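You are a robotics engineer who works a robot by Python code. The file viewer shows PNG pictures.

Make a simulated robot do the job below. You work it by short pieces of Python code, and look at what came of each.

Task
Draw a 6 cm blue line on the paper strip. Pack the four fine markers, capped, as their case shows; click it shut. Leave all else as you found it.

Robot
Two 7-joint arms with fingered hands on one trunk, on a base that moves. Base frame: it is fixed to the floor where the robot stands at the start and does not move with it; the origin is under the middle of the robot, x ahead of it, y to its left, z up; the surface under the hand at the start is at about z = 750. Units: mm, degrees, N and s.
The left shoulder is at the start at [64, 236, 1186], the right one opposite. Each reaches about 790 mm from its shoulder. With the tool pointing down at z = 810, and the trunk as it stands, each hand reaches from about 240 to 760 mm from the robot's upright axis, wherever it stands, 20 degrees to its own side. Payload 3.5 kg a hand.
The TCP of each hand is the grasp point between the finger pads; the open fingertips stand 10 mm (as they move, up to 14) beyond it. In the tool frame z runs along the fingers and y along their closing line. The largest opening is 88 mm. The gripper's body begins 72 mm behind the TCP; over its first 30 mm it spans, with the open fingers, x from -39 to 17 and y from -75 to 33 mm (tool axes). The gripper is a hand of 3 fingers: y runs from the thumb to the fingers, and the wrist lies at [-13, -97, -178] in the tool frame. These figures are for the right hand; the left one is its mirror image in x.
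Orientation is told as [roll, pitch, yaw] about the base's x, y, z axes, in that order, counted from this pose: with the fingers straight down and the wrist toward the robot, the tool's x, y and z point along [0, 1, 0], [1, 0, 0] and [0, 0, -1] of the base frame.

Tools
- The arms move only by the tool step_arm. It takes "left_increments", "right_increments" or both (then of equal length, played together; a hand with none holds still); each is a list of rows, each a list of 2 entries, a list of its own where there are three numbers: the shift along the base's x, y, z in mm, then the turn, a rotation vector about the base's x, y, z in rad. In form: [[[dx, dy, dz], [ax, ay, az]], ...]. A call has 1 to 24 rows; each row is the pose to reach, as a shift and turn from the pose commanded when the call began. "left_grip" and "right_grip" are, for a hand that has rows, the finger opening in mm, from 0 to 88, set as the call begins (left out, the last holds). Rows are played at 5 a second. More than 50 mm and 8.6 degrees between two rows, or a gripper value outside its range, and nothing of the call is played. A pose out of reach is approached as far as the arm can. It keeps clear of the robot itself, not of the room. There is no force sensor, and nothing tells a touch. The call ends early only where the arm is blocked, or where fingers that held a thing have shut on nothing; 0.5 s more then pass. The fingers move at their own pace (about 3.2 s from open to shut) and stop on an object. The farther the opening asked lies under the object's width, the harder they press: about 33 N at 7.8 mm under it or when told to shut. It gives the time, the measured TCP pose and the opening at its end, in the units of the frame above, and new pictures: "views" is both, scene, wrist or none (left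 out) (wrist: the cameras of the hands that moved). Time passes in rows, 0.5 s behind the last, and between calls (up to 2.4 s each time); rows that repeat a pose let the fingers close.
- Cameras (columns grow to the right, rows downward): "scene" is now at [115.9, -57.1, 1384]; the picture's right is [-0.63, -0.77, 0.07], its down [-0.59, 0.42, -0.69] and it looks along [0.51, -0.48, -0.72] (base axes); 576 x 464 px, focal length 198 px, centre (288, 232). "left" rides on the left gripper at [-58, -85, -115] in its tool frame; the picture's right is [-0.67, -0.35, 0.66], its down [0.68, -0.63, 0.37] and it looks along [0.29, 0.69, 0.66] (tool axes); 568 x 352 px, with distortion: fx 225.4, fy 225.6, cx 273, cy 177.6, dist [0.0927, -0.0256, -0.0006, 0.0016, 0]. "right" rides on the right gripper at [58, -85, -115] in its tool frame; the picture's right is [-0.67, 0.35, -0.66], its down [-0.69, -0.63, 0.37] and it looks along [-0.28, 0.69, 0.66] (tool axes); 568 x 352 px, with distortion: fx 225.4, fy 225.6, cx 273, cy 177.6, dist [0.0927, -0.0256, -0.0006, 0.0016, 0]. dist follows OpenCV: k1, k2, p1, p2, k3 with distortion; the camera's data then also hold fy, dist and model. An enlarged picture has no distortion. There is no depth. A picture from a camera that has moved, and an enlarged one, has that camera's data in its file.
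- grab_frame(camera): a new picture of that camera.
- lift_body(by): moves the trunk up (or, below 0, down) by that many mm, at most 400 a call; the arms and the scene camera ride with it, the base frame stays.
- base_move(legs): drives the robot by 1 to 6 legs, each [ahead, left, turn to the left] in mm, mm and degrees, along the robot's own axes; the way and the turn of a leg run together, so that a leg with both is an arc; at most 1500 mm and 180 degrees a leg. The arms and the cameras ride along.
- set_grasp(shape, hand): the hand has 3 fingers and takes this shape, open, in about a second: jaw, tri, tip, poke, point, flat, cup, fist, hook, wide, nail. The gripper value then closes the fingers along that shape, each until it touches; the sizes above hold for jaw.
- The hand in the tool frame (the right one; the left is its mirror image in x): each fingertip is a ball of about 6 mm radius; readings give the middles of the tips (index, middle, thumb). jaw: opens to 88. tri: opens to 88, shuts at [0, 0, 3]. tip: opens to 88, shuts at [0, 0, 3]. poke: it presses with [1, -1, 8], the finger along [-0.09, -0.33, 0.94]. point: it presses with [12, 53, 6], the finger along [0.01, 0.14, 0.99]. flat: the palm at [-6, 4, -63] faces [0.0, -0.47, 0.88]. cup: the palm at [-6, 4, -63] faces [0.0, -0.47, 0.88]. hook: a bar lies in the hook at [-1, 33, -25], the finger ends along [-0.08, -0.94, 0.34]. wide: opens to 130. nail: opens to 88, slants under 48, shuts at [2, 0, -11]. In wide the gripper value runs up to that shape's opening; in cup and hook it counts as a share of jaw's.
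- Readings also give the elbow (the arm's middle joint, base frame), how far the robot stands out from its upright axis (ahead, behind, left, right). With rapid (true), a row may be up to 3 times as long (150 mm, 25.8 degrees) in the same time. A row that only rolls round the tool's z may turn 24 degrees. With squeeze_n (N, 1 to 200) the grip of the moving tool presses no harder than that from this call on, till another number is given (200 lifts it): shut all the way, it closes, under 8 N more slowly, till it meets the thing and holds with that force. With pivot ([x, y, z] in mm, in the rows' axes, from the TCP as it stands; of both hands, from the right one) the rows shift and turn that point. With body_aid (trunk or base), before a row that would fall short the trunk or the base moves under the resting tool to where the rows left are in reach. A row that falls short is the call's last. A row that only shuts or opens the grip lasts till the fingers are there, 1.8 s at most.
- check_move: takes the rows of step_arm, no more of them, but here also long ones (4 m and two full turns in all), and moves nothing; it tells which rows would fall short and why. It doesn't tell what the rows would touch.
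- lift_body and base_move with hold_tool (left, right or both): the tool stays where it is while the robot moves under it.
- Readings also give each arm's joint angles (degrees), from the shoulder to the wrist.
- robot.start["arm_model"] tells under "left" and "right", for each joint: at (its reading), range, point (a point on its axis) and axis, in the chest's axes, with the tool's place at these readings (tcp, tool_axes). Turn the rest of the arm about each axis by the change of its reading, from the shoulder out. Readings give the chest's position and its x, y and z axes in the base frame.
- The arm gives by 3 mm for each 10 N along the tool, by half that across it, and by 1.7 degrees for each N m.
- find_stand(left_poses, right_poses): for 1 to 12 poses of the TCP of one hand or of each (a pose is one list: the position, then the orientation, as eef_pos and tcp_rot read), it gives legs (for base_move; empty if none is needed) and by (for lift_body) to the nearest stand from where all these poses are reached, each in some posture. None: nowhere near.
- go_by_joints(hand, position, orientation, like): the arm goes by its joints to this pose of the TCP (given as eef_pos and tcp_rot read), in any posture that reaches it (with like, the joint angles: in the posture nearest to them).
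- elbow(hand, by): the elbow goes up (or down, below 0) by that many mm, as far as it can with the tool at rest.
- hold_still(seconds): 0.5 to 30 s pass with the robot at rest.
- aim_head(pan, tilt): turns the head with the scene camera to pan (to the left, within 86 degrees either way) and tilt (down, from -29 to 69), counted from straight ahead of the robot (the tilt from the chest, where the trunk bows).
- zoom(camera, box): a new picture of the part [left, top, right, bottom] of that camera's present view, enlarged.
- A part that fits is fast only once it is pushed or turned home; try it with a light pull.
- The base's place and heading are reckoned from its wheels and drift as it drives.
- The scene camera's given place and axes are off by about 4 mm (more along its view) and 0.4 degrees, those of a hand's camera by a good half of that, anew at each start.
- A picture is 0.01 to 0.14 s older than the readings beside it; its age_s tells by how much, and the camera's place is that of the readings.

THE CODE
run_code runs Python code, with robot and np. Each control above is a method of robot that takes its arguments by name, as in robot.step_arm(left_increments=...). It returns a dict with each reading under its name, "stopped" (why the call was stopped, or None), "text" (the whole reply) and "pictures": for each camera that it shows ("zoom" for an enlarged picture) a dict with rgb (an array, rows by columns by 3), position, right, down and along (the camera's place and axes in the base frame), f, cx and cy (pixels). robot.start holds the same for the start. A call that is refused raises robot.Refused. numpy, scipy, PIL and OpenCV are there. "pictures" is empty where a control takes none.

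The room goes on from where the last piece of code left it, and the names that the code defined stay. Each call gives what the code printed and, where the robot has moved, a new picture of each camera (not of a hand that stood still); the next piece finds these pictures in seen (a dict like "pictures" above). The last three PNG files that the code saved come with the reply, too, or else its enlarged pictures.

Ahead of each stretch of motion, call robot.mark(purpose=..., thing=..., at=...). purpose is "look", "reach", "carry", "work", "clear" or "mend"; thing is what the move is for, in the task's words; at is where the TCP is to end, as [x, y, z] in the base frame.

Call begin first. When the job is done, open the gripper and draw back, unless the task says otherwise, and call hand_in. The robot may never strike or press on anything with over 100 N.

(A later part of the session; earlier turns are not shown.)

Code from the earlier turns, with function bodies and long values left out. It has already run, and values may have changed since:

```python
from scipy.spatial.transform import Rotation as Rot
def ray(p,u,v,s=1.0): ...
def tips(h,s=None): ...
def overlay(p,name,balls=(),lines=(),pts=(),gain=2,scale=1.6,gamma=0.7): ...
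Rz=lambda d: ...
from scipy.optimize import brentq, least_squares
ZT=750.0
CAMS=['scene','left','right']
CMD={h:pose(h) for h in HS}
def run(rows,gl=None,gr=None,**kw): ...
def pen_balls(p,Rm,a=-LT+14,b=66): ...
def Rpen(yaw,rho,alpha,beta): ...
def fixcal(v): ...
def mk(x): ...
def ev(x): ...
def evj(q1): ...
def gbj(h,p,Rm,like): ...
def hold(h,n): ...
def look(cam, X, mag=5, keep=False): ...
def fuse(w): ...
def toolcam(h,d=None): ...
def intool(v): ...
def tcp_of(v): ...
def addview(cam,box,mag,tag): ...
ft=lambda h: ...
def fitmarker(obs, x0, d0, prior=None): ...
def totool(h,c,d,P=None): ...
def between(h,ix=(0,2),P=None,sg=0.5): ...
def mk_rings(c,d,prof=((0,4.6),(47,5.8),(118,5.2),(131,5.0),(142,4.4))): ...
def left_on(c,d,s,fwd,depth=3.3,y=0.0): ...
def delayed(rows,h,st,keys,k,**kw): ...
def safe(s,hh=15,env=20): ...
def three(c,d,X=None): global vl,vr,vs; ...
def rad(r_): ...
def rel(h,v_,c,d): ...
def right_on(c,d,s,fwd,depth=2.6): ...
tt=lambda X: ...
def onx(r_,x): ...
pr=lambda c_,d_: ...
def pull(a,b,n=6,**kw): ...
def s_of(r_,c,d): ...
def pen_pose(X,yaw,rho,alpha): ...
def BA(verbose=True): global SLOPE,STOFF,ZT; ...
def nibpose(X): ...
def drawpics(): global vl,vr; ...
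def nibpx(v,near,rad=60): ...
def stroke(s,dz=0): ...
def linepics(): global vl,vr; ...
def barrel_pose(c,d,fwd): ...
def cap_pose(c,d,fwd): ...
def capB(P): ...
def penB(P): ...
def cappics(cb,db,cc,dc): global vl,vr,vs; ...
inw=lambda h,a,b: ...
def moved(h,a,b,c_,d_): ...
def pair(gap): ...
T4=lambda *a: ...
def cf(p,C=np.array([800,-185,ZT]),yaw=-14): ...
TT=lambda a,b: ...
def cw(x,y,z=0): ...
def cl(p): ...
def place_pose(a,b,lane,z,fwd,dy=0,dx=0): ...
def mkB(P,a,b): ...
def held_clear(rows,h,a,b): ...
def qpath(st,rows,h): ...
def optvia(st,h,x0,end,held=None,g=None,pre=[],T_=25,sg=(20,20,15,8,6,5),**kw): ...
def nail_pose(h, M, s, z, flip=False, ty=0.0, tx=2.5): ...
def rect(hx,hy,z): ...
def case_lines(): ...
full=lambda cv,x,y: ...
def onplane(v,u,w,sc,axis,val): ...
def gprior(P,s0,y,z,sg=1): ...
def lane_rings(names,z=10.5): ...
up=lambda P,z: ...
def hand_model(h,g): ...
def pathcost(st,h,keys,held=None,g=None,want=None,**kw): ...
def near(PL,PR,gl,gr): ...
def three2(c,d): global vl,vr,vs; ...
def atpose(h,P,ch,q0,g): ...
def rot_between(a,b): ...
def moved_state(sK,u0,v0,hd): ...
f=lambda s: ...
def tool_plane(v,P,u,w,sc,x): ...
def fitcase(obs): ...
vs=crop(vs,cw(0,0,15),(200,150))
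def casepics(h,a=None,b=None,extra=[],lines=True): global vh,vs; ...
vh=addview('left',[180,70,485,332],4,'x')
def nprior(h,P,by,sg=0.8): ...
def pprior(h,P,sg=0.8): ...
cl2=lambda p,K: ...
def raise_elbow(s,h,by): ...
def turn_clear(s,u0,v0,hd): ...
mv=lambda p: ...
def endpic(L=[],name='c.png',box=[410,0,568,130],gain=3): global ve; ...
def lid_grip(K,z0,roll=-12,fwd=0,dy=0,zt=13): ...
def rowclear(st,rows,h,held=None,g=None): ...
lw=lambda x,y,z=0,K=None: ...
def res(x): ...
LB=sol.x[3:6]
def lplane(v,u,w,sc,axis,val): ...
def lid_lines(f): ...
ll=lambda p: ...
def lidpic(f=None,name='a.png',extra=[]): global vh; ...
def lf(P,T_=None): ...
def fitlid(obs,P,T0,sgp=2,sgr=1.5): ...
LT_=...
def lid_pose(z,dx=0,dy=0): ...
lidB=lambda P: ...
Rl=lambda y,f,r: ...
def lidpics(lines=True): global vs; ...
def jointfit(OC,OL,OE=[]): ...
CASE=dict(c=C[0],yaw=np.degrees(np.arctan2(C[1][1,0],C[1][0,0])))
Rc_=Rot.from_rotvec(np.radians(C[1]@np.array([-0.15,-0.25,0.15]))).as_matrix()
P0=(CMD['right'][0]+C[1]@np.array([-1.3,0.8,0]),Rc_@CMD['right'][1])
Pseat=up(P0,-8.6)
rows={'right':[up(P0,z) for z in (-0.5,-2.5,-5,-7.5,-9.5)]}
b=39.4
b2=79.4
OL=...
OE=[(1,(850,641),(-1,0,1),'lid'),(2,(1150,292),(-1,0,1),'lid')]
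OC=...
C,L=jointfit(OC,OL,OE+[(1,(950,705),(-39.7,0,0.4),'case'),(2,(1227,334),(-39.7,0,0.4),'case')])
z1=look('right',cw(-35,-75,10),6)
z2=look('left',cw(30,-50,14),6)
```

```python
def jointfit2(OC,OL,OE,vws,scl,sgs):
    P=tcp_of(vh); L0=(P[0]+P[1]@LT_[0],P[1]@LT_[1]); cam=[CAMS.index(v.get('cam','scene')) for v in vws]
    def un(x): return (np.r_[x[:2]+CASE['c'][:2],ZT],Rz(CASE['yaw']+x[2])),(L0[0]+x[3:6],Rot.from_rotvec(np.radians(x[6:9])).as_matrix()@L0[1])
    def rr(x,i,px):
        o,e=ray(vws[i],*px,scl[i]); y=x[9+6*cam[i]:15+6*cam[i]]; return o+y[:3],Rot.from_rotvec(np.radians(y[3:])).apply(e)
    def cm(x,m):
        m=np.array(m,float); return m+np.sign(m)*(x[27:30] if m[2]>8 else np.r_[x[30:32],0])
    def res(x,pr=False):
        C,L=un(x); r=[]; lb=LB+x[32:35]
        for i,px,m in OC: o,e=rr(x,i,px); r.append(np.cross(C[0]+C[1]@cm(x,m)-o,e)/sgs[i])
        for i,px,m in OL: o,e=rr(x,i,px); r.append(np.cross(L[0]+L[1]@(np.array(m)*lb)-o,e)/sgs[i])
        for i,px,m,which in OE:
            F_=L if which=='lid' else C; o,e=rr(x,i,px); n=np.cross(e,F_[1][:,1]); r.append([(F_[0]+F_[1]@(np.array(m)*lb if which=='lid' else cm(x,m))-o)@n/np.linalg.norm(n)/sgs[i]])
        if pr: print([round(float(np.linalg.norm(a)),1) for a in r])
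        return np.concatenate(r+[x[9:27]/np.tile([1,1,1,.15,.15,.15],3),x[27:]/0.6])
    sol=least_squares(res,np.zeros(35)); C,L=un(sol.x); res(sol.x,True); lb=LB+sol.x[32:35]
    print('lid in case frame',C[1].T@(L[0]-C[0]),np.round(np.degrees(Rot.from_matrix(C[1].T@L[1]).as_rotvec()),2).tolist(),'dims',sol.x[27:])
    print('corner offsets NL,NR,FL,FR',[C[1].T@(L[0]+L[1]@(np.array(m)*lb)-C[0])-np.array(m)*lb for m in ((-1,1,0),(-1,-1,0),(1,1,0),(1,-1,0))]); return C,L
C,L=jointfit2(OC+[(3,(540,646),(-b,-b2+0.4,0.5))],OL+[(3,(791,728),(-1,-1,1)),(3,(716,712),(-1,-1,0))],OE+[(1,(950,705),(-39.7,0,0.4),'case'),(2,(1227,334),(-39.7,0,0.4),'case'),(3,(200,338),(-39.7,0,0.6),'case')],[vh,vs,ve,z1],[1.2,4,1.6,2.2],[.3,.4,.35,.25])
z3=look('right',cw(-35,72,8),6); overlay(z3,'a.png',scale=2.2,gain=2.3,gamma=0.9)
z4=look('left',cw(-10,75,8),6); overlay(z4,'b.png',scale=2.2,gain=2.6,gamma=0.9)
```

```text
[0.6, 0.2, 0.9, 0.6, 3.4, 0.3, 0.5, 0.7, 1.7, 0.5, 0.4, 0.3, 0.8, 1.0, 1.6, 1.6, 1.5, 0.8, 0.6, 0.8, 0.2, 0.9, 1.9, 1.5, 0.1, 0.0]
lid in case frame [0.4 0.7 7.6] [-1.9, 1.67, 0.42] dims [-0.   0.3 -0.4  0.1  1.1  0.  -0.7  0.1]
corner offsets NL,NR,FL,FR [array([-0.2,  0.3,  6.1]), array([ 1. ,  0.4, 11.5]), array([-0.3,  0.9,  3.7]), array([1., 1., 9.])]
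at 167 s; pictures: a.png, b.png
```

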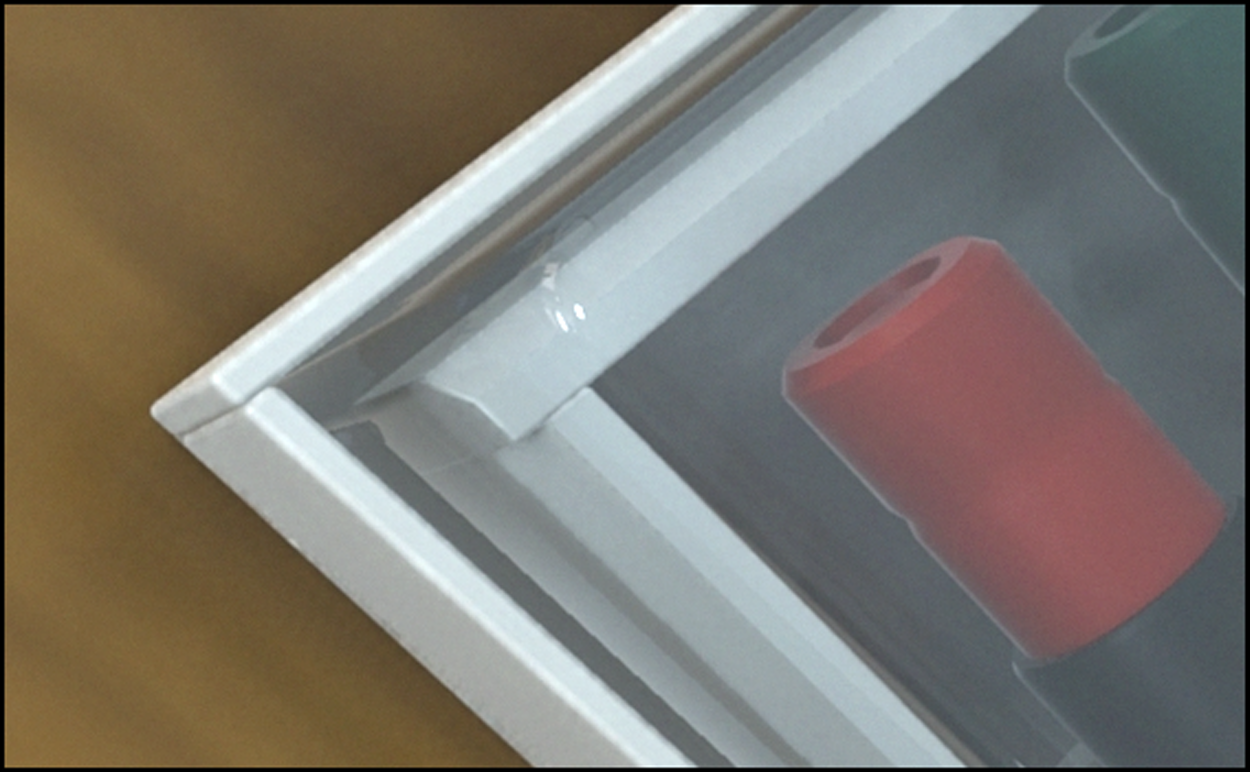

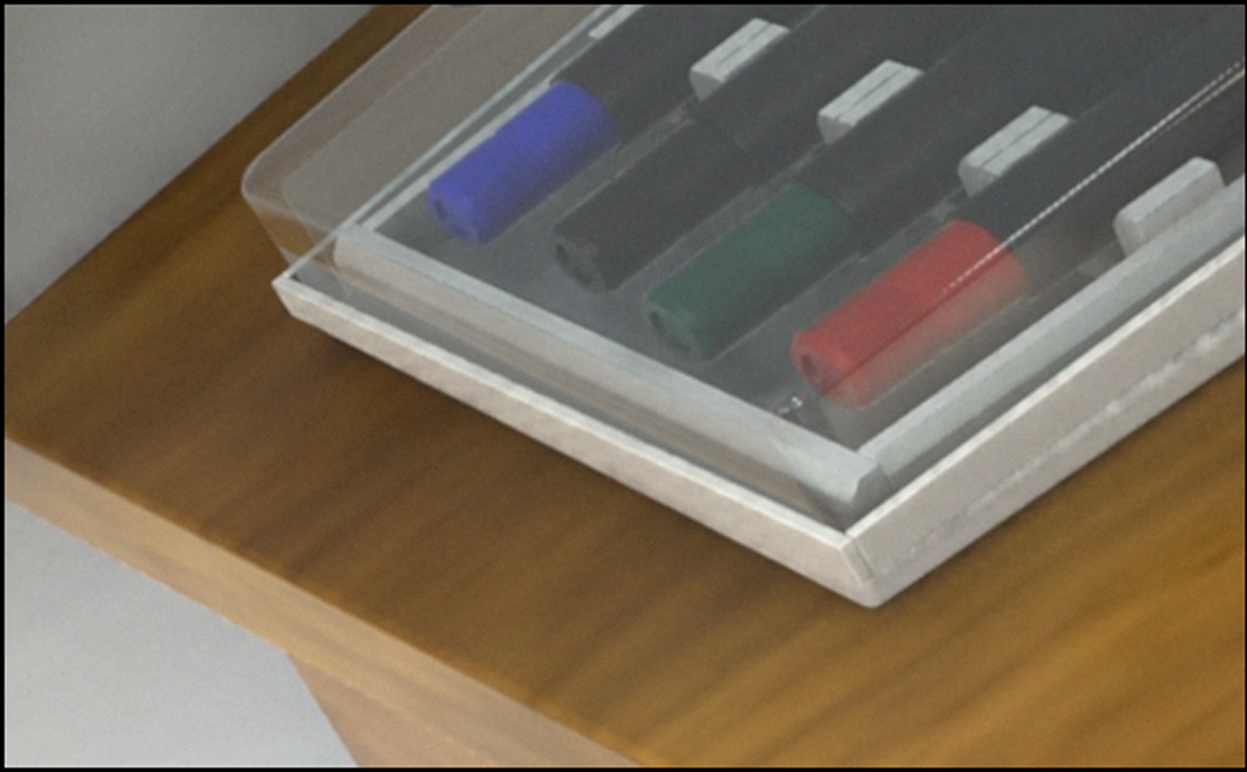

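```python
piv=C[0]+C[1]@np.array([0,80,0]); Pn=CMD['right']
def about(P,ang,dz,sh=(0,0)): return (piv+Rz(ang)@(P[0]-piv)+C[1]@np.array([sh[0],sh[1],dz]),Rz(ang)@P[1])
rows={'right':[about(Pn,0,1.8),about(Pn,-0.45,2.0,(0,-0.3)),about(Pn,-0.95,2.0,(0,-0.6)),about(Pn,-1.0,0.8,(0,-0.6)),about(Pn,-1.0,-0.5,(0,-0.6))]}
robot.mark(purpose='work',thing='case lid',at=[float(x) for x in rows['right'][-1][0]])
run(rows); lidpics(False)
```

```text
NOTE ["right joints allow a turn about the tool's z of: [0.0, -60.0]"]
right [796.7, -183.8, 767.7] [-15.9, -0.5, -17.6] w 73.7 off [ 0.7 -1.8  1.4] [ 0.3 -0.3  0.2] 
   tips [[5.9, 45.9, 3.6], [-9.4, 46.4, 2.7], [1.0, -42.6, 1.6]] q [83.2, 3.7, -60.8, 31.1, 48.6, -82.5, 80.4] elb [462.1, -251.9, 1006.5]
at 169 s; pictures: scene, a.png, b.png, c.png
```

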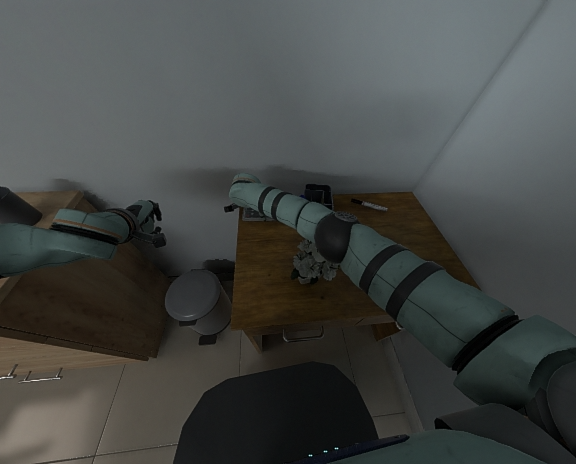

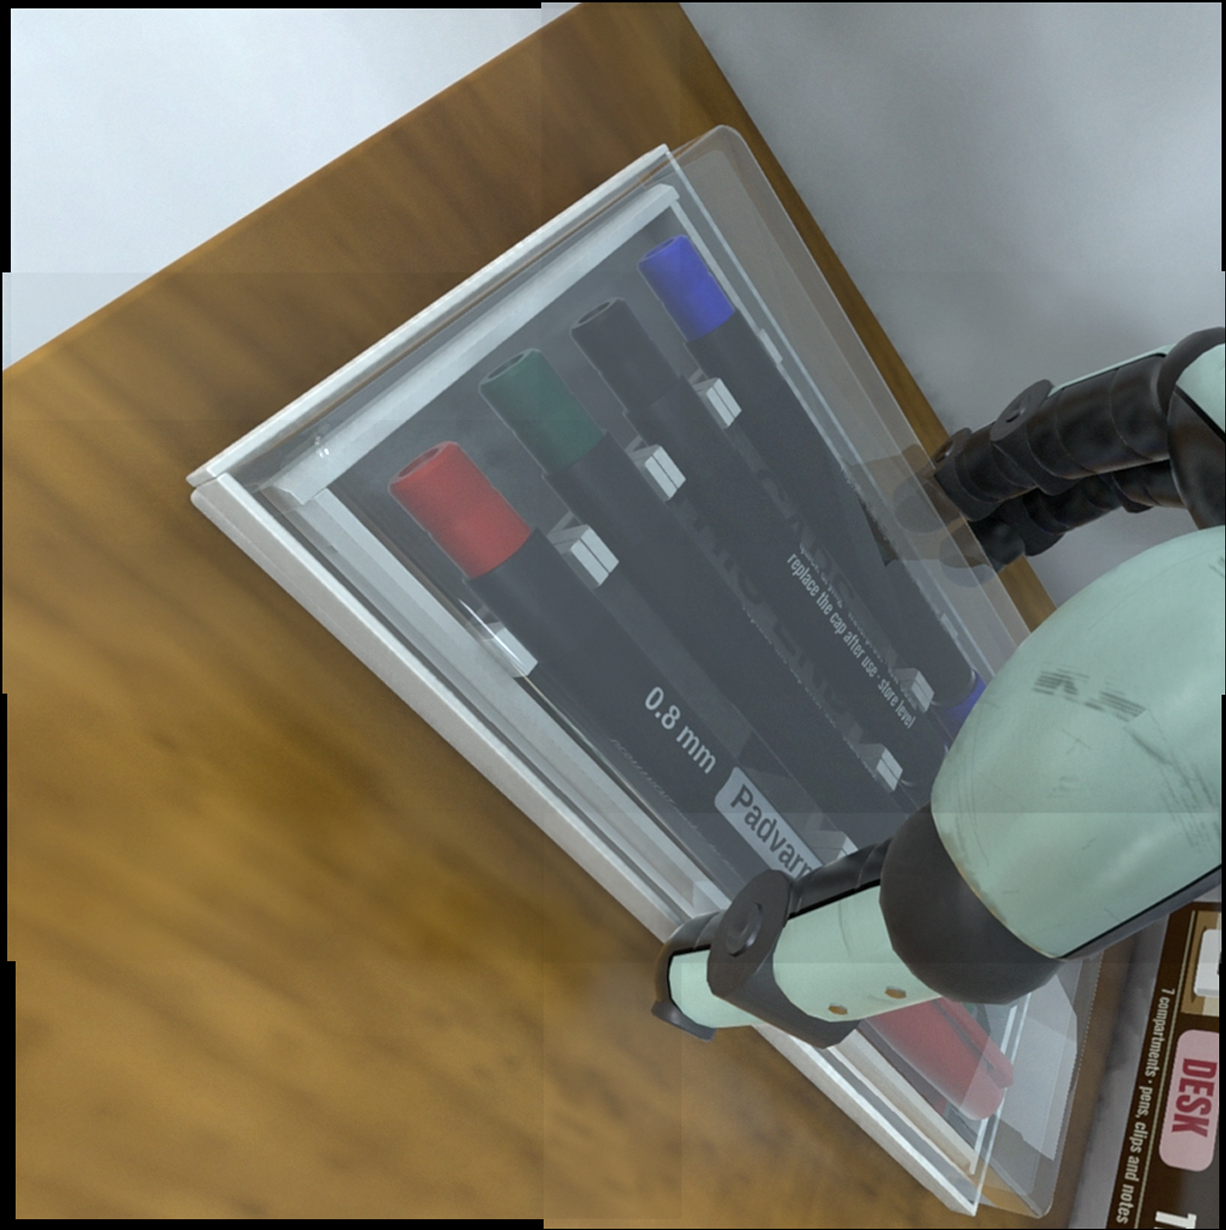

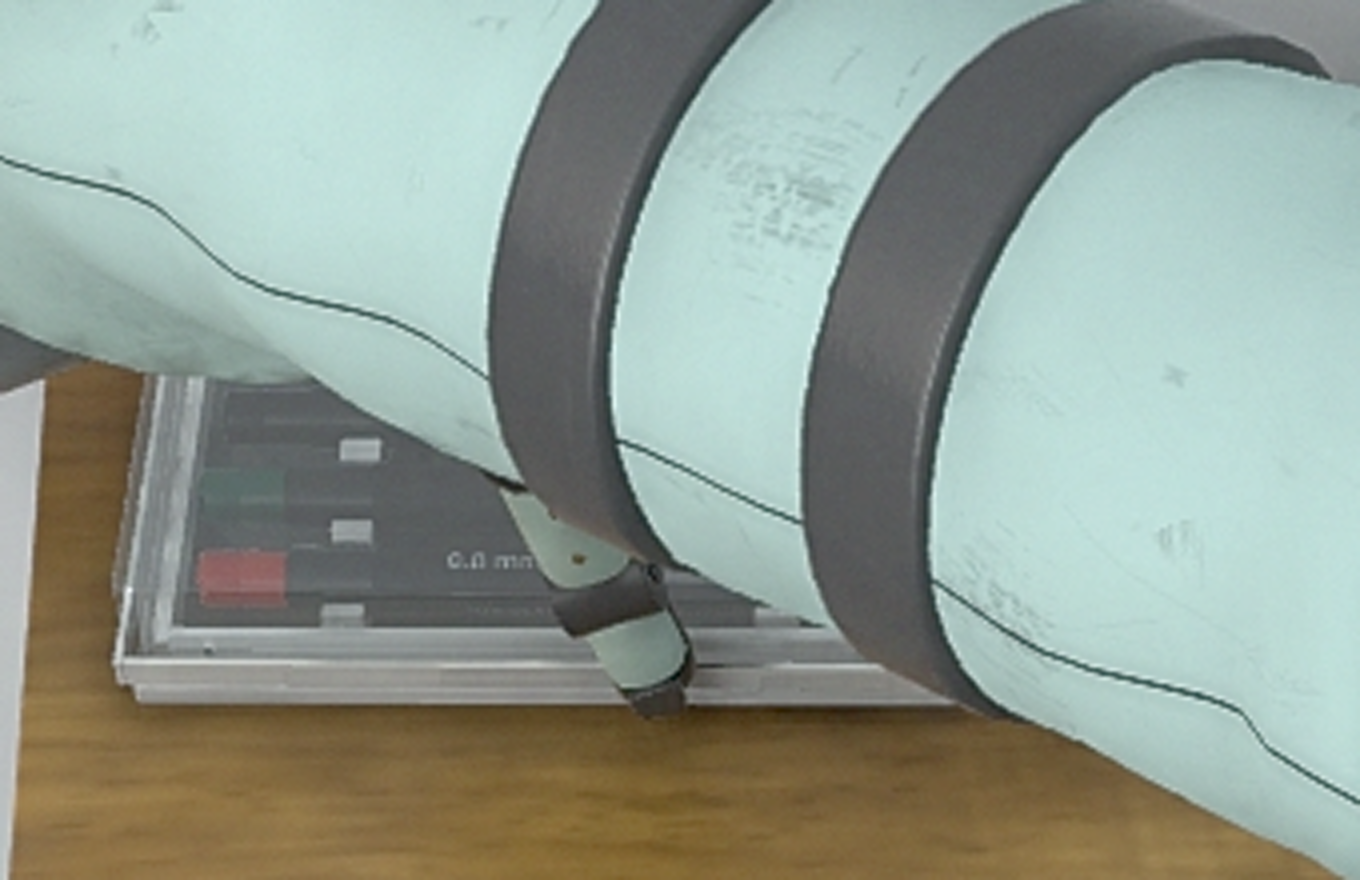

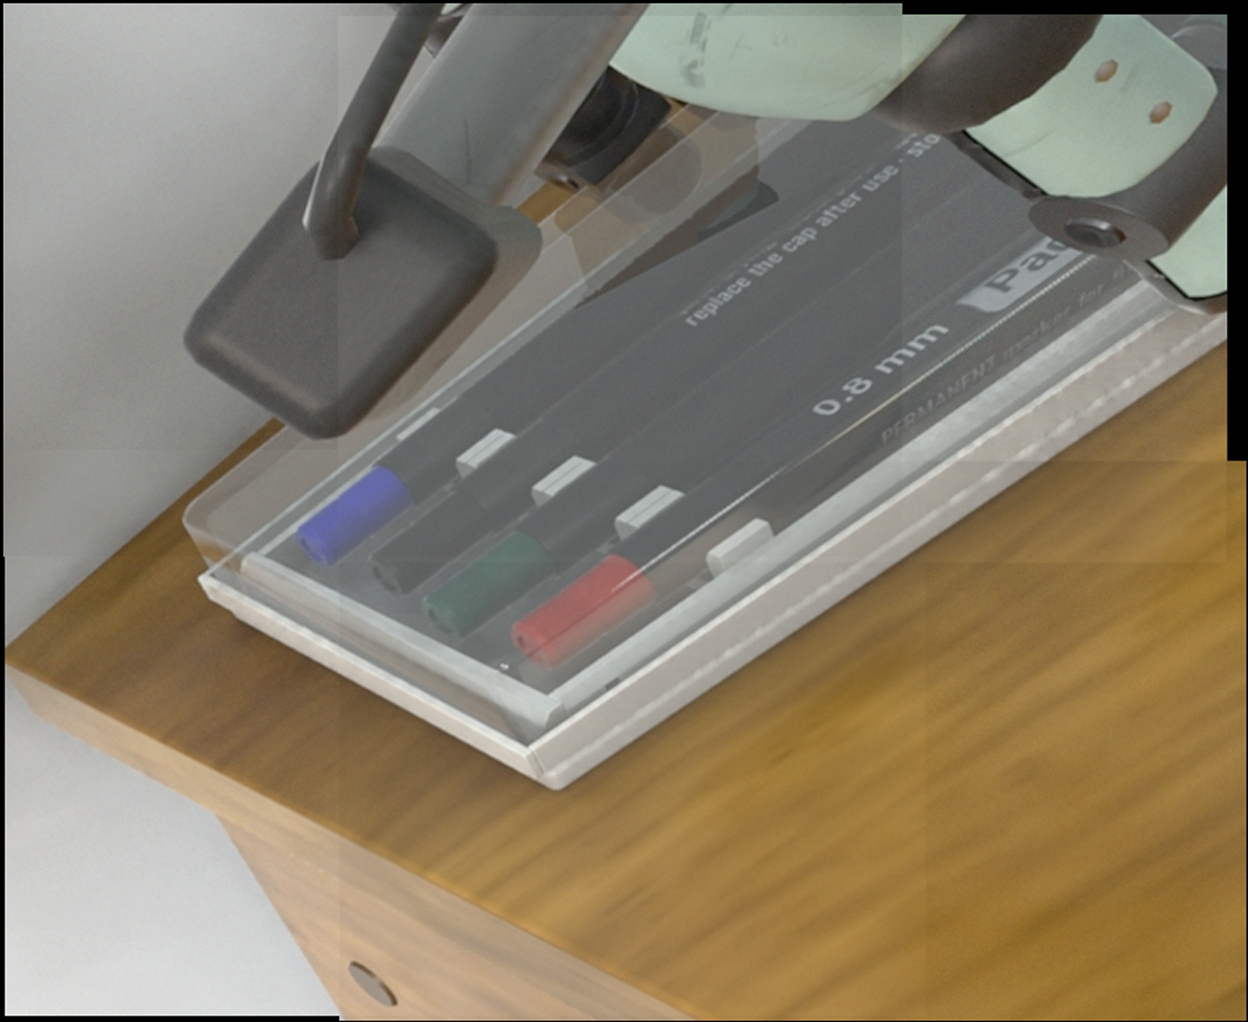

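```python
Ph=CMD['right']
rows={'right':[up(Ph,z) for z in (-0.5,-2,-4,-6,-7.5,-8.5)]}
robot.mark(purpose='work',thing='case lid',at=[float(x) for x in up(Ph,-1.5)[0]])
run(rows,gr=0,squeeze_n=22); lidpics(False); print([cl(t) for t in tips('right')])
```

```text
NOTE ["right joints allow a turn about the tool's z of: [0.0, -50.0]"]
right [796.5, -182.2, 764.5] [-15.8, -0.5, -17.6] w 73.1 off [ 0.5 -0.2  6.7] [ 0.4 -0.3  0.2] 
   tips [[4.5, 45.4, 1.9], [-9.9, 46.0, 2.7], [-1.2, -42.9, 1.5]] q [83.6, 2.4, -61.0, 28.2, 48.0, -80.3, 79.5] elb [459.4, -242.5, 1004.1]
[array([43.9,  5.1, 12.1]), array([44.2, -9. , 15.2]), array([-44.5,   1.7,  13.2])]
at 170 s; pictures: scene, a.png, b.png, c.png
```

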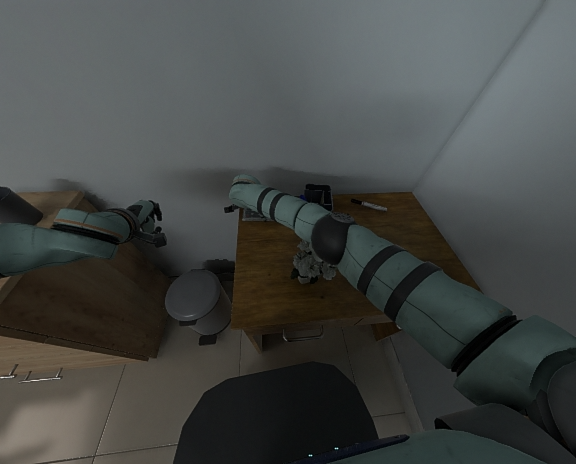

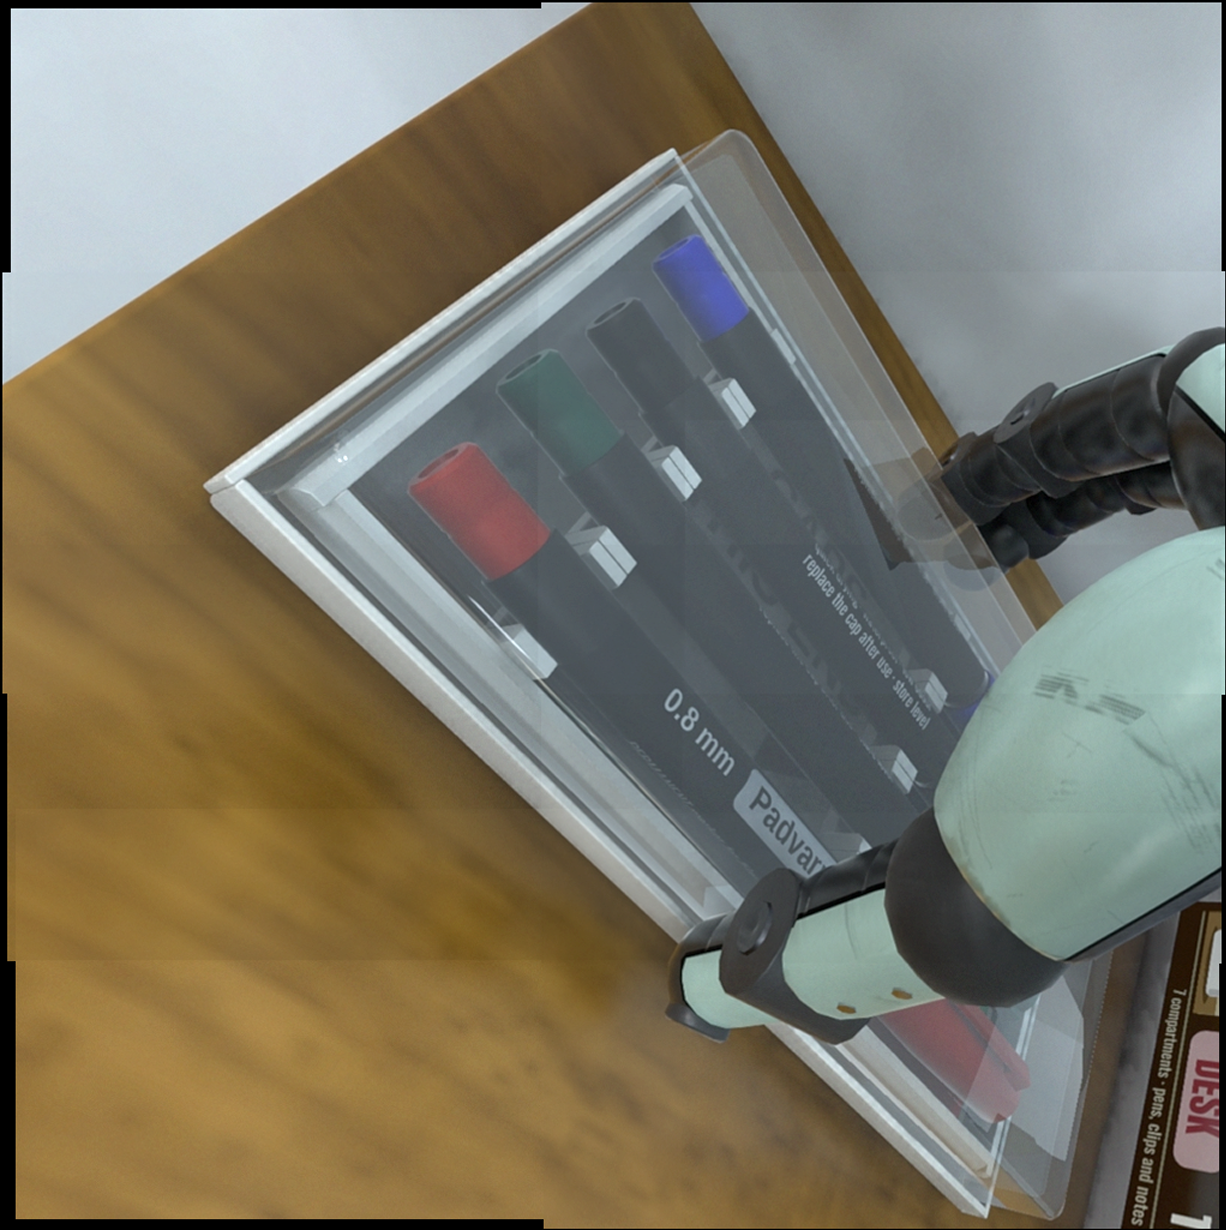

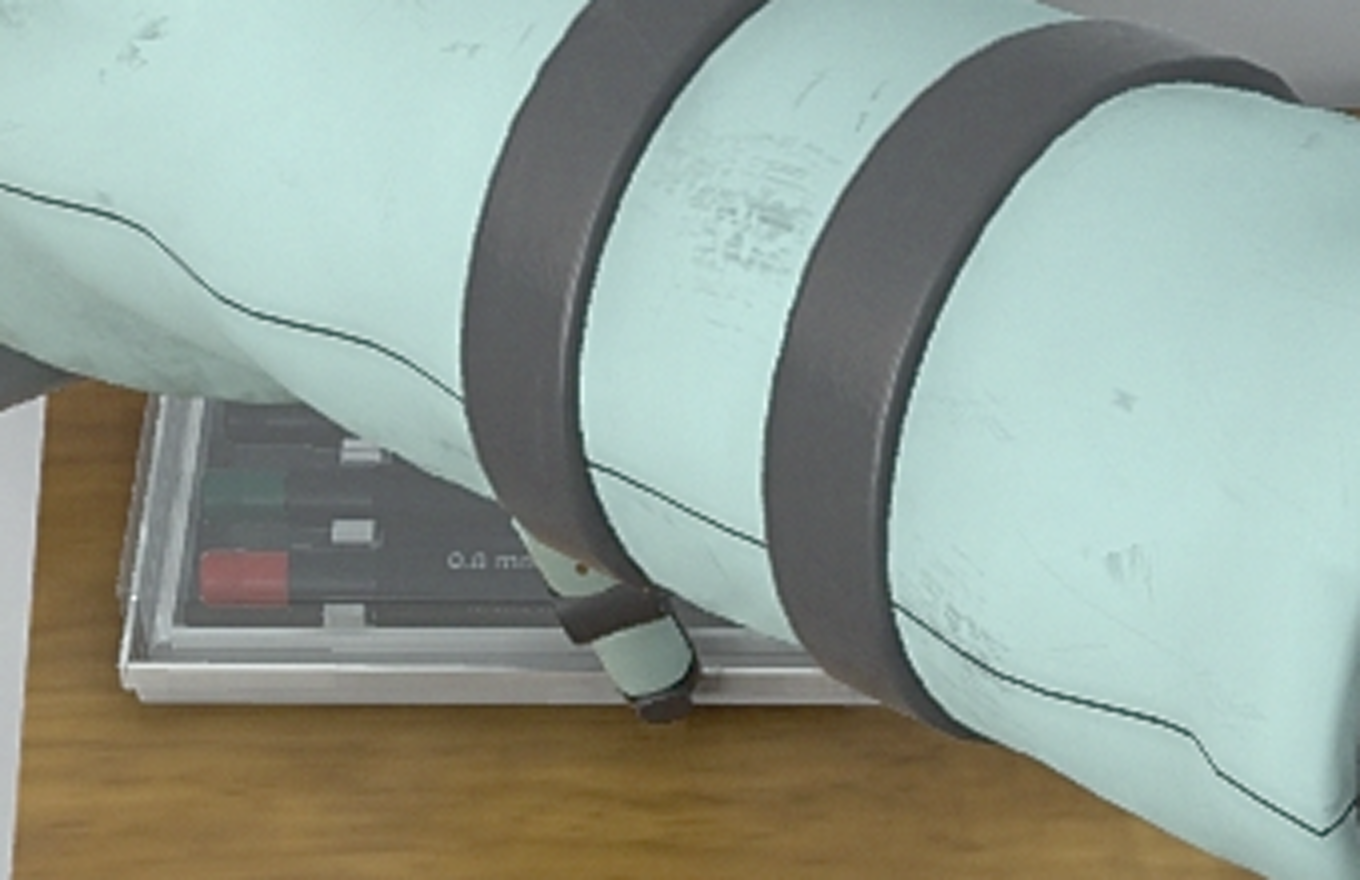

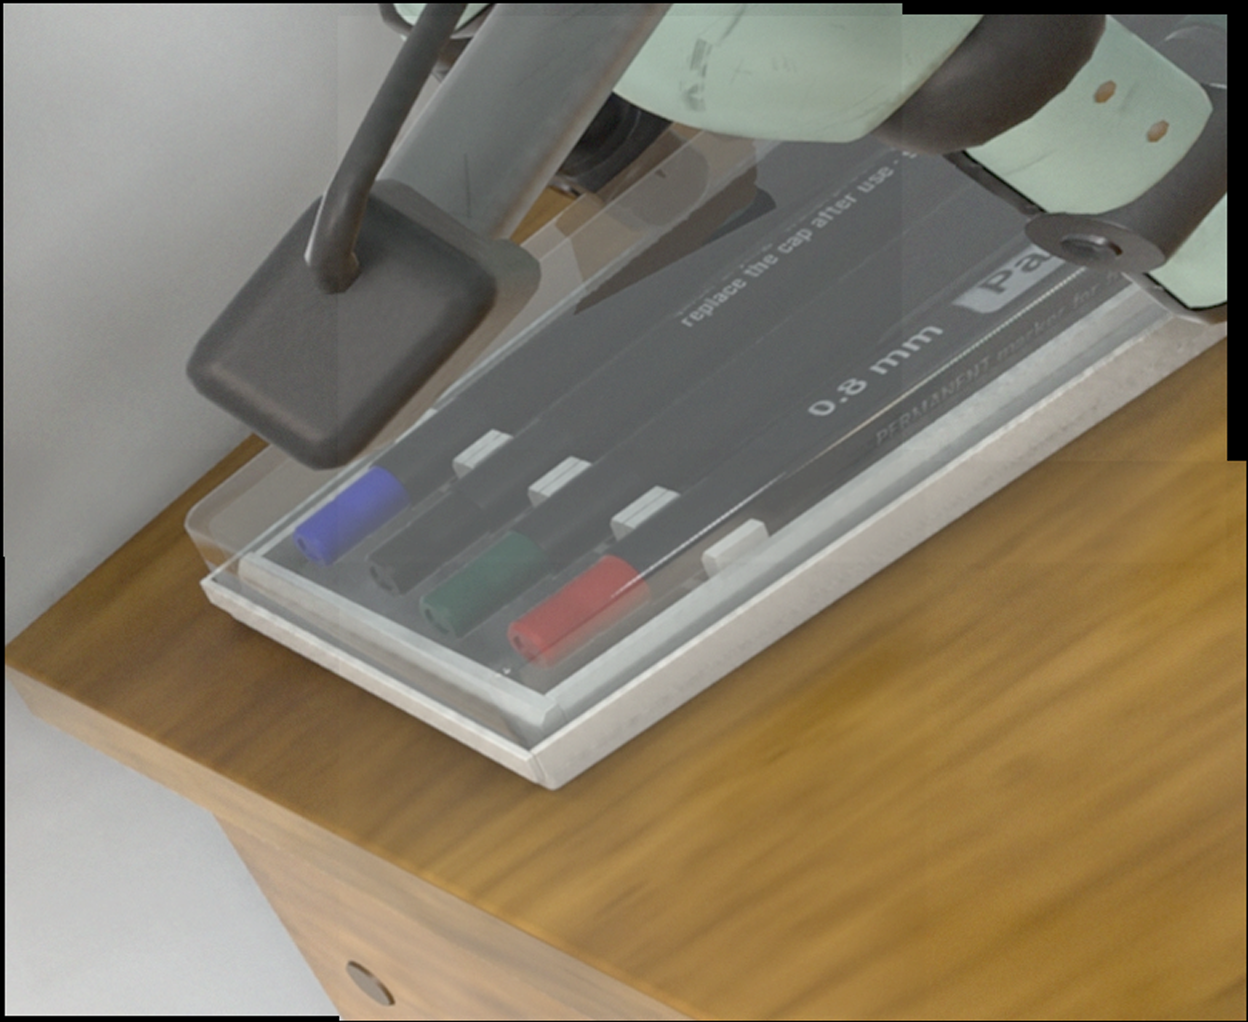

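```python
ve0,vh0=ve,vh
rows={'right':[up(Ph,z) for z in (-5.5,-2,1,2.5)]}
robot.mark(purpose='work',thing='case lid',at=[float(x) for x in rows['right'][-1][0]])
run(rows); lidpics(False)
```

```text
NOTE ["right joints allow a turn about the tool's z of: [0.0, -60.0]"]
right [796.5, -182.7, 768.8] [-15.8, -0.3, -17.6] w 73.1 off [ 0.5 -0.7  0. ] [ 0.4 -0.1  0.2] 
   tips [[5.5, 45.1, 3.1], [-8.4, 46.0, 2.5], [-0.2, -42.5, 1.2]] q [83.0, 4.1, -60.4, 32.2, 48.4, -83.4, 80.9] elb [464.4, -253.9, 1006.5]
at 171 s; pictures: scene, a.png, b.png, c.png
```

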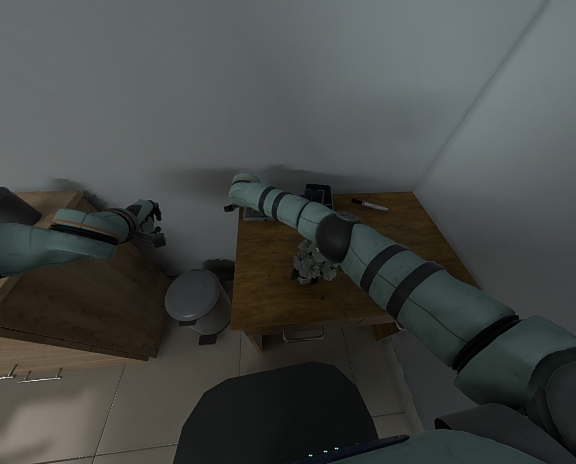

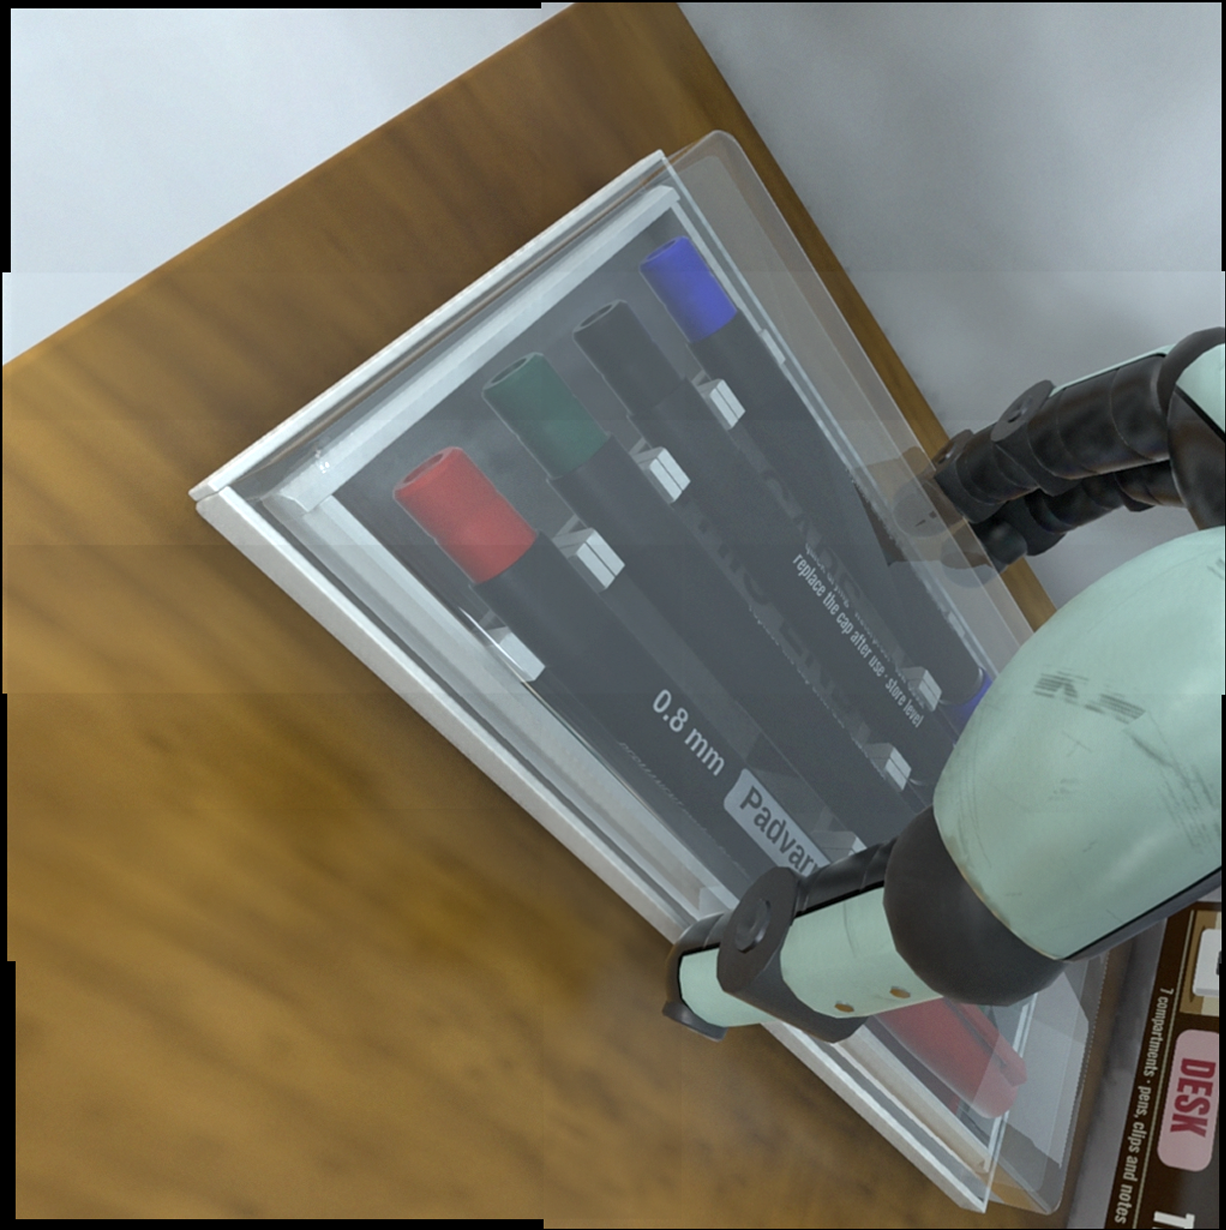

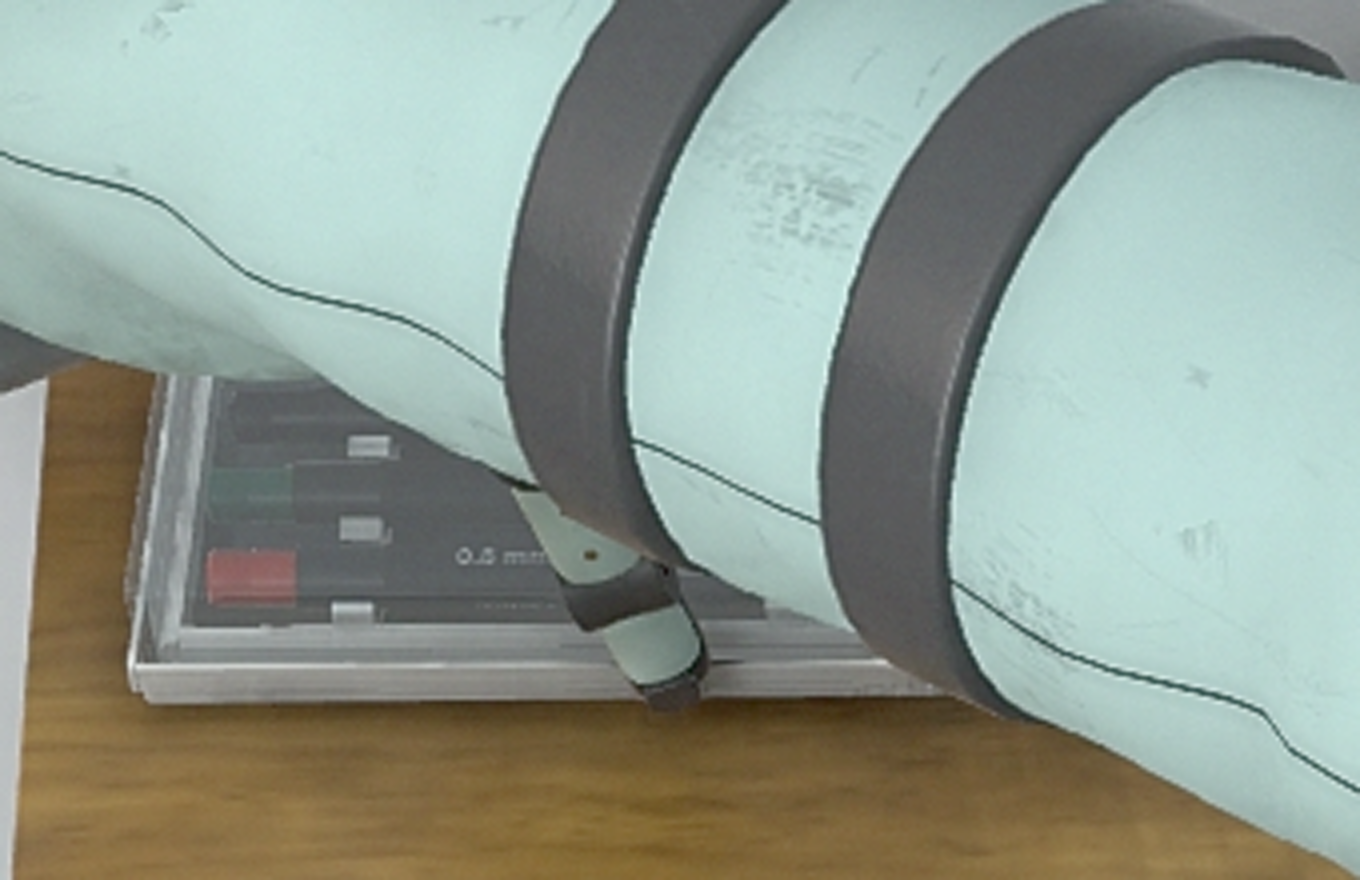

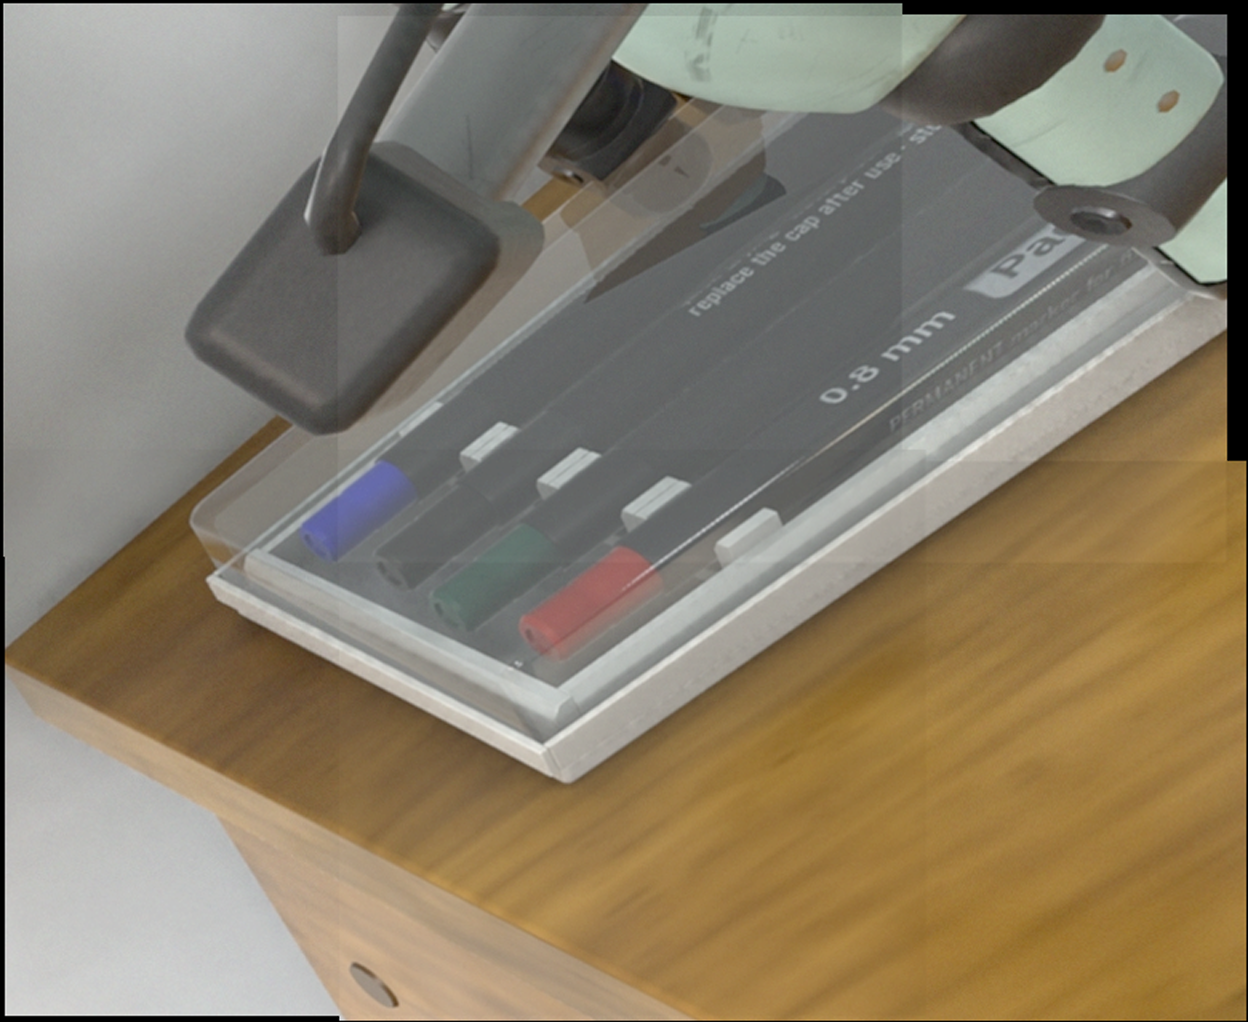

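```python
import inspect
robot.mark(purpose='work', thing='case lid (light pull check)', at=[float(x) for x in up(Ph,8)[0]])
r=run({'right':[up(Ph,z) for z in (5,7,8)]})
lidpics(False)
```

```text
NOTE ["right joints allow a turn about the tool's z of: [10.0, -60.0]"]
right [795.5, -183.9, 773.7] [-15.8, -0.3, -17.6] w 73.1 off [-0.5 -1.9 -0.6] [ 0.4 -0.1  0.2] 
   tips [[5.5, 45.1, 3.1], [-8.4, 46.0, 2.5], [-0.2, -42.5, 1.2]] q [82.9, 5.0, -59.8, 34.2, 48.8, -85.1, 81.5] elb [463.9, -256.5, 1009.0]
at 172 s; pictures: scene, right, a.png, b.png, c.png
```

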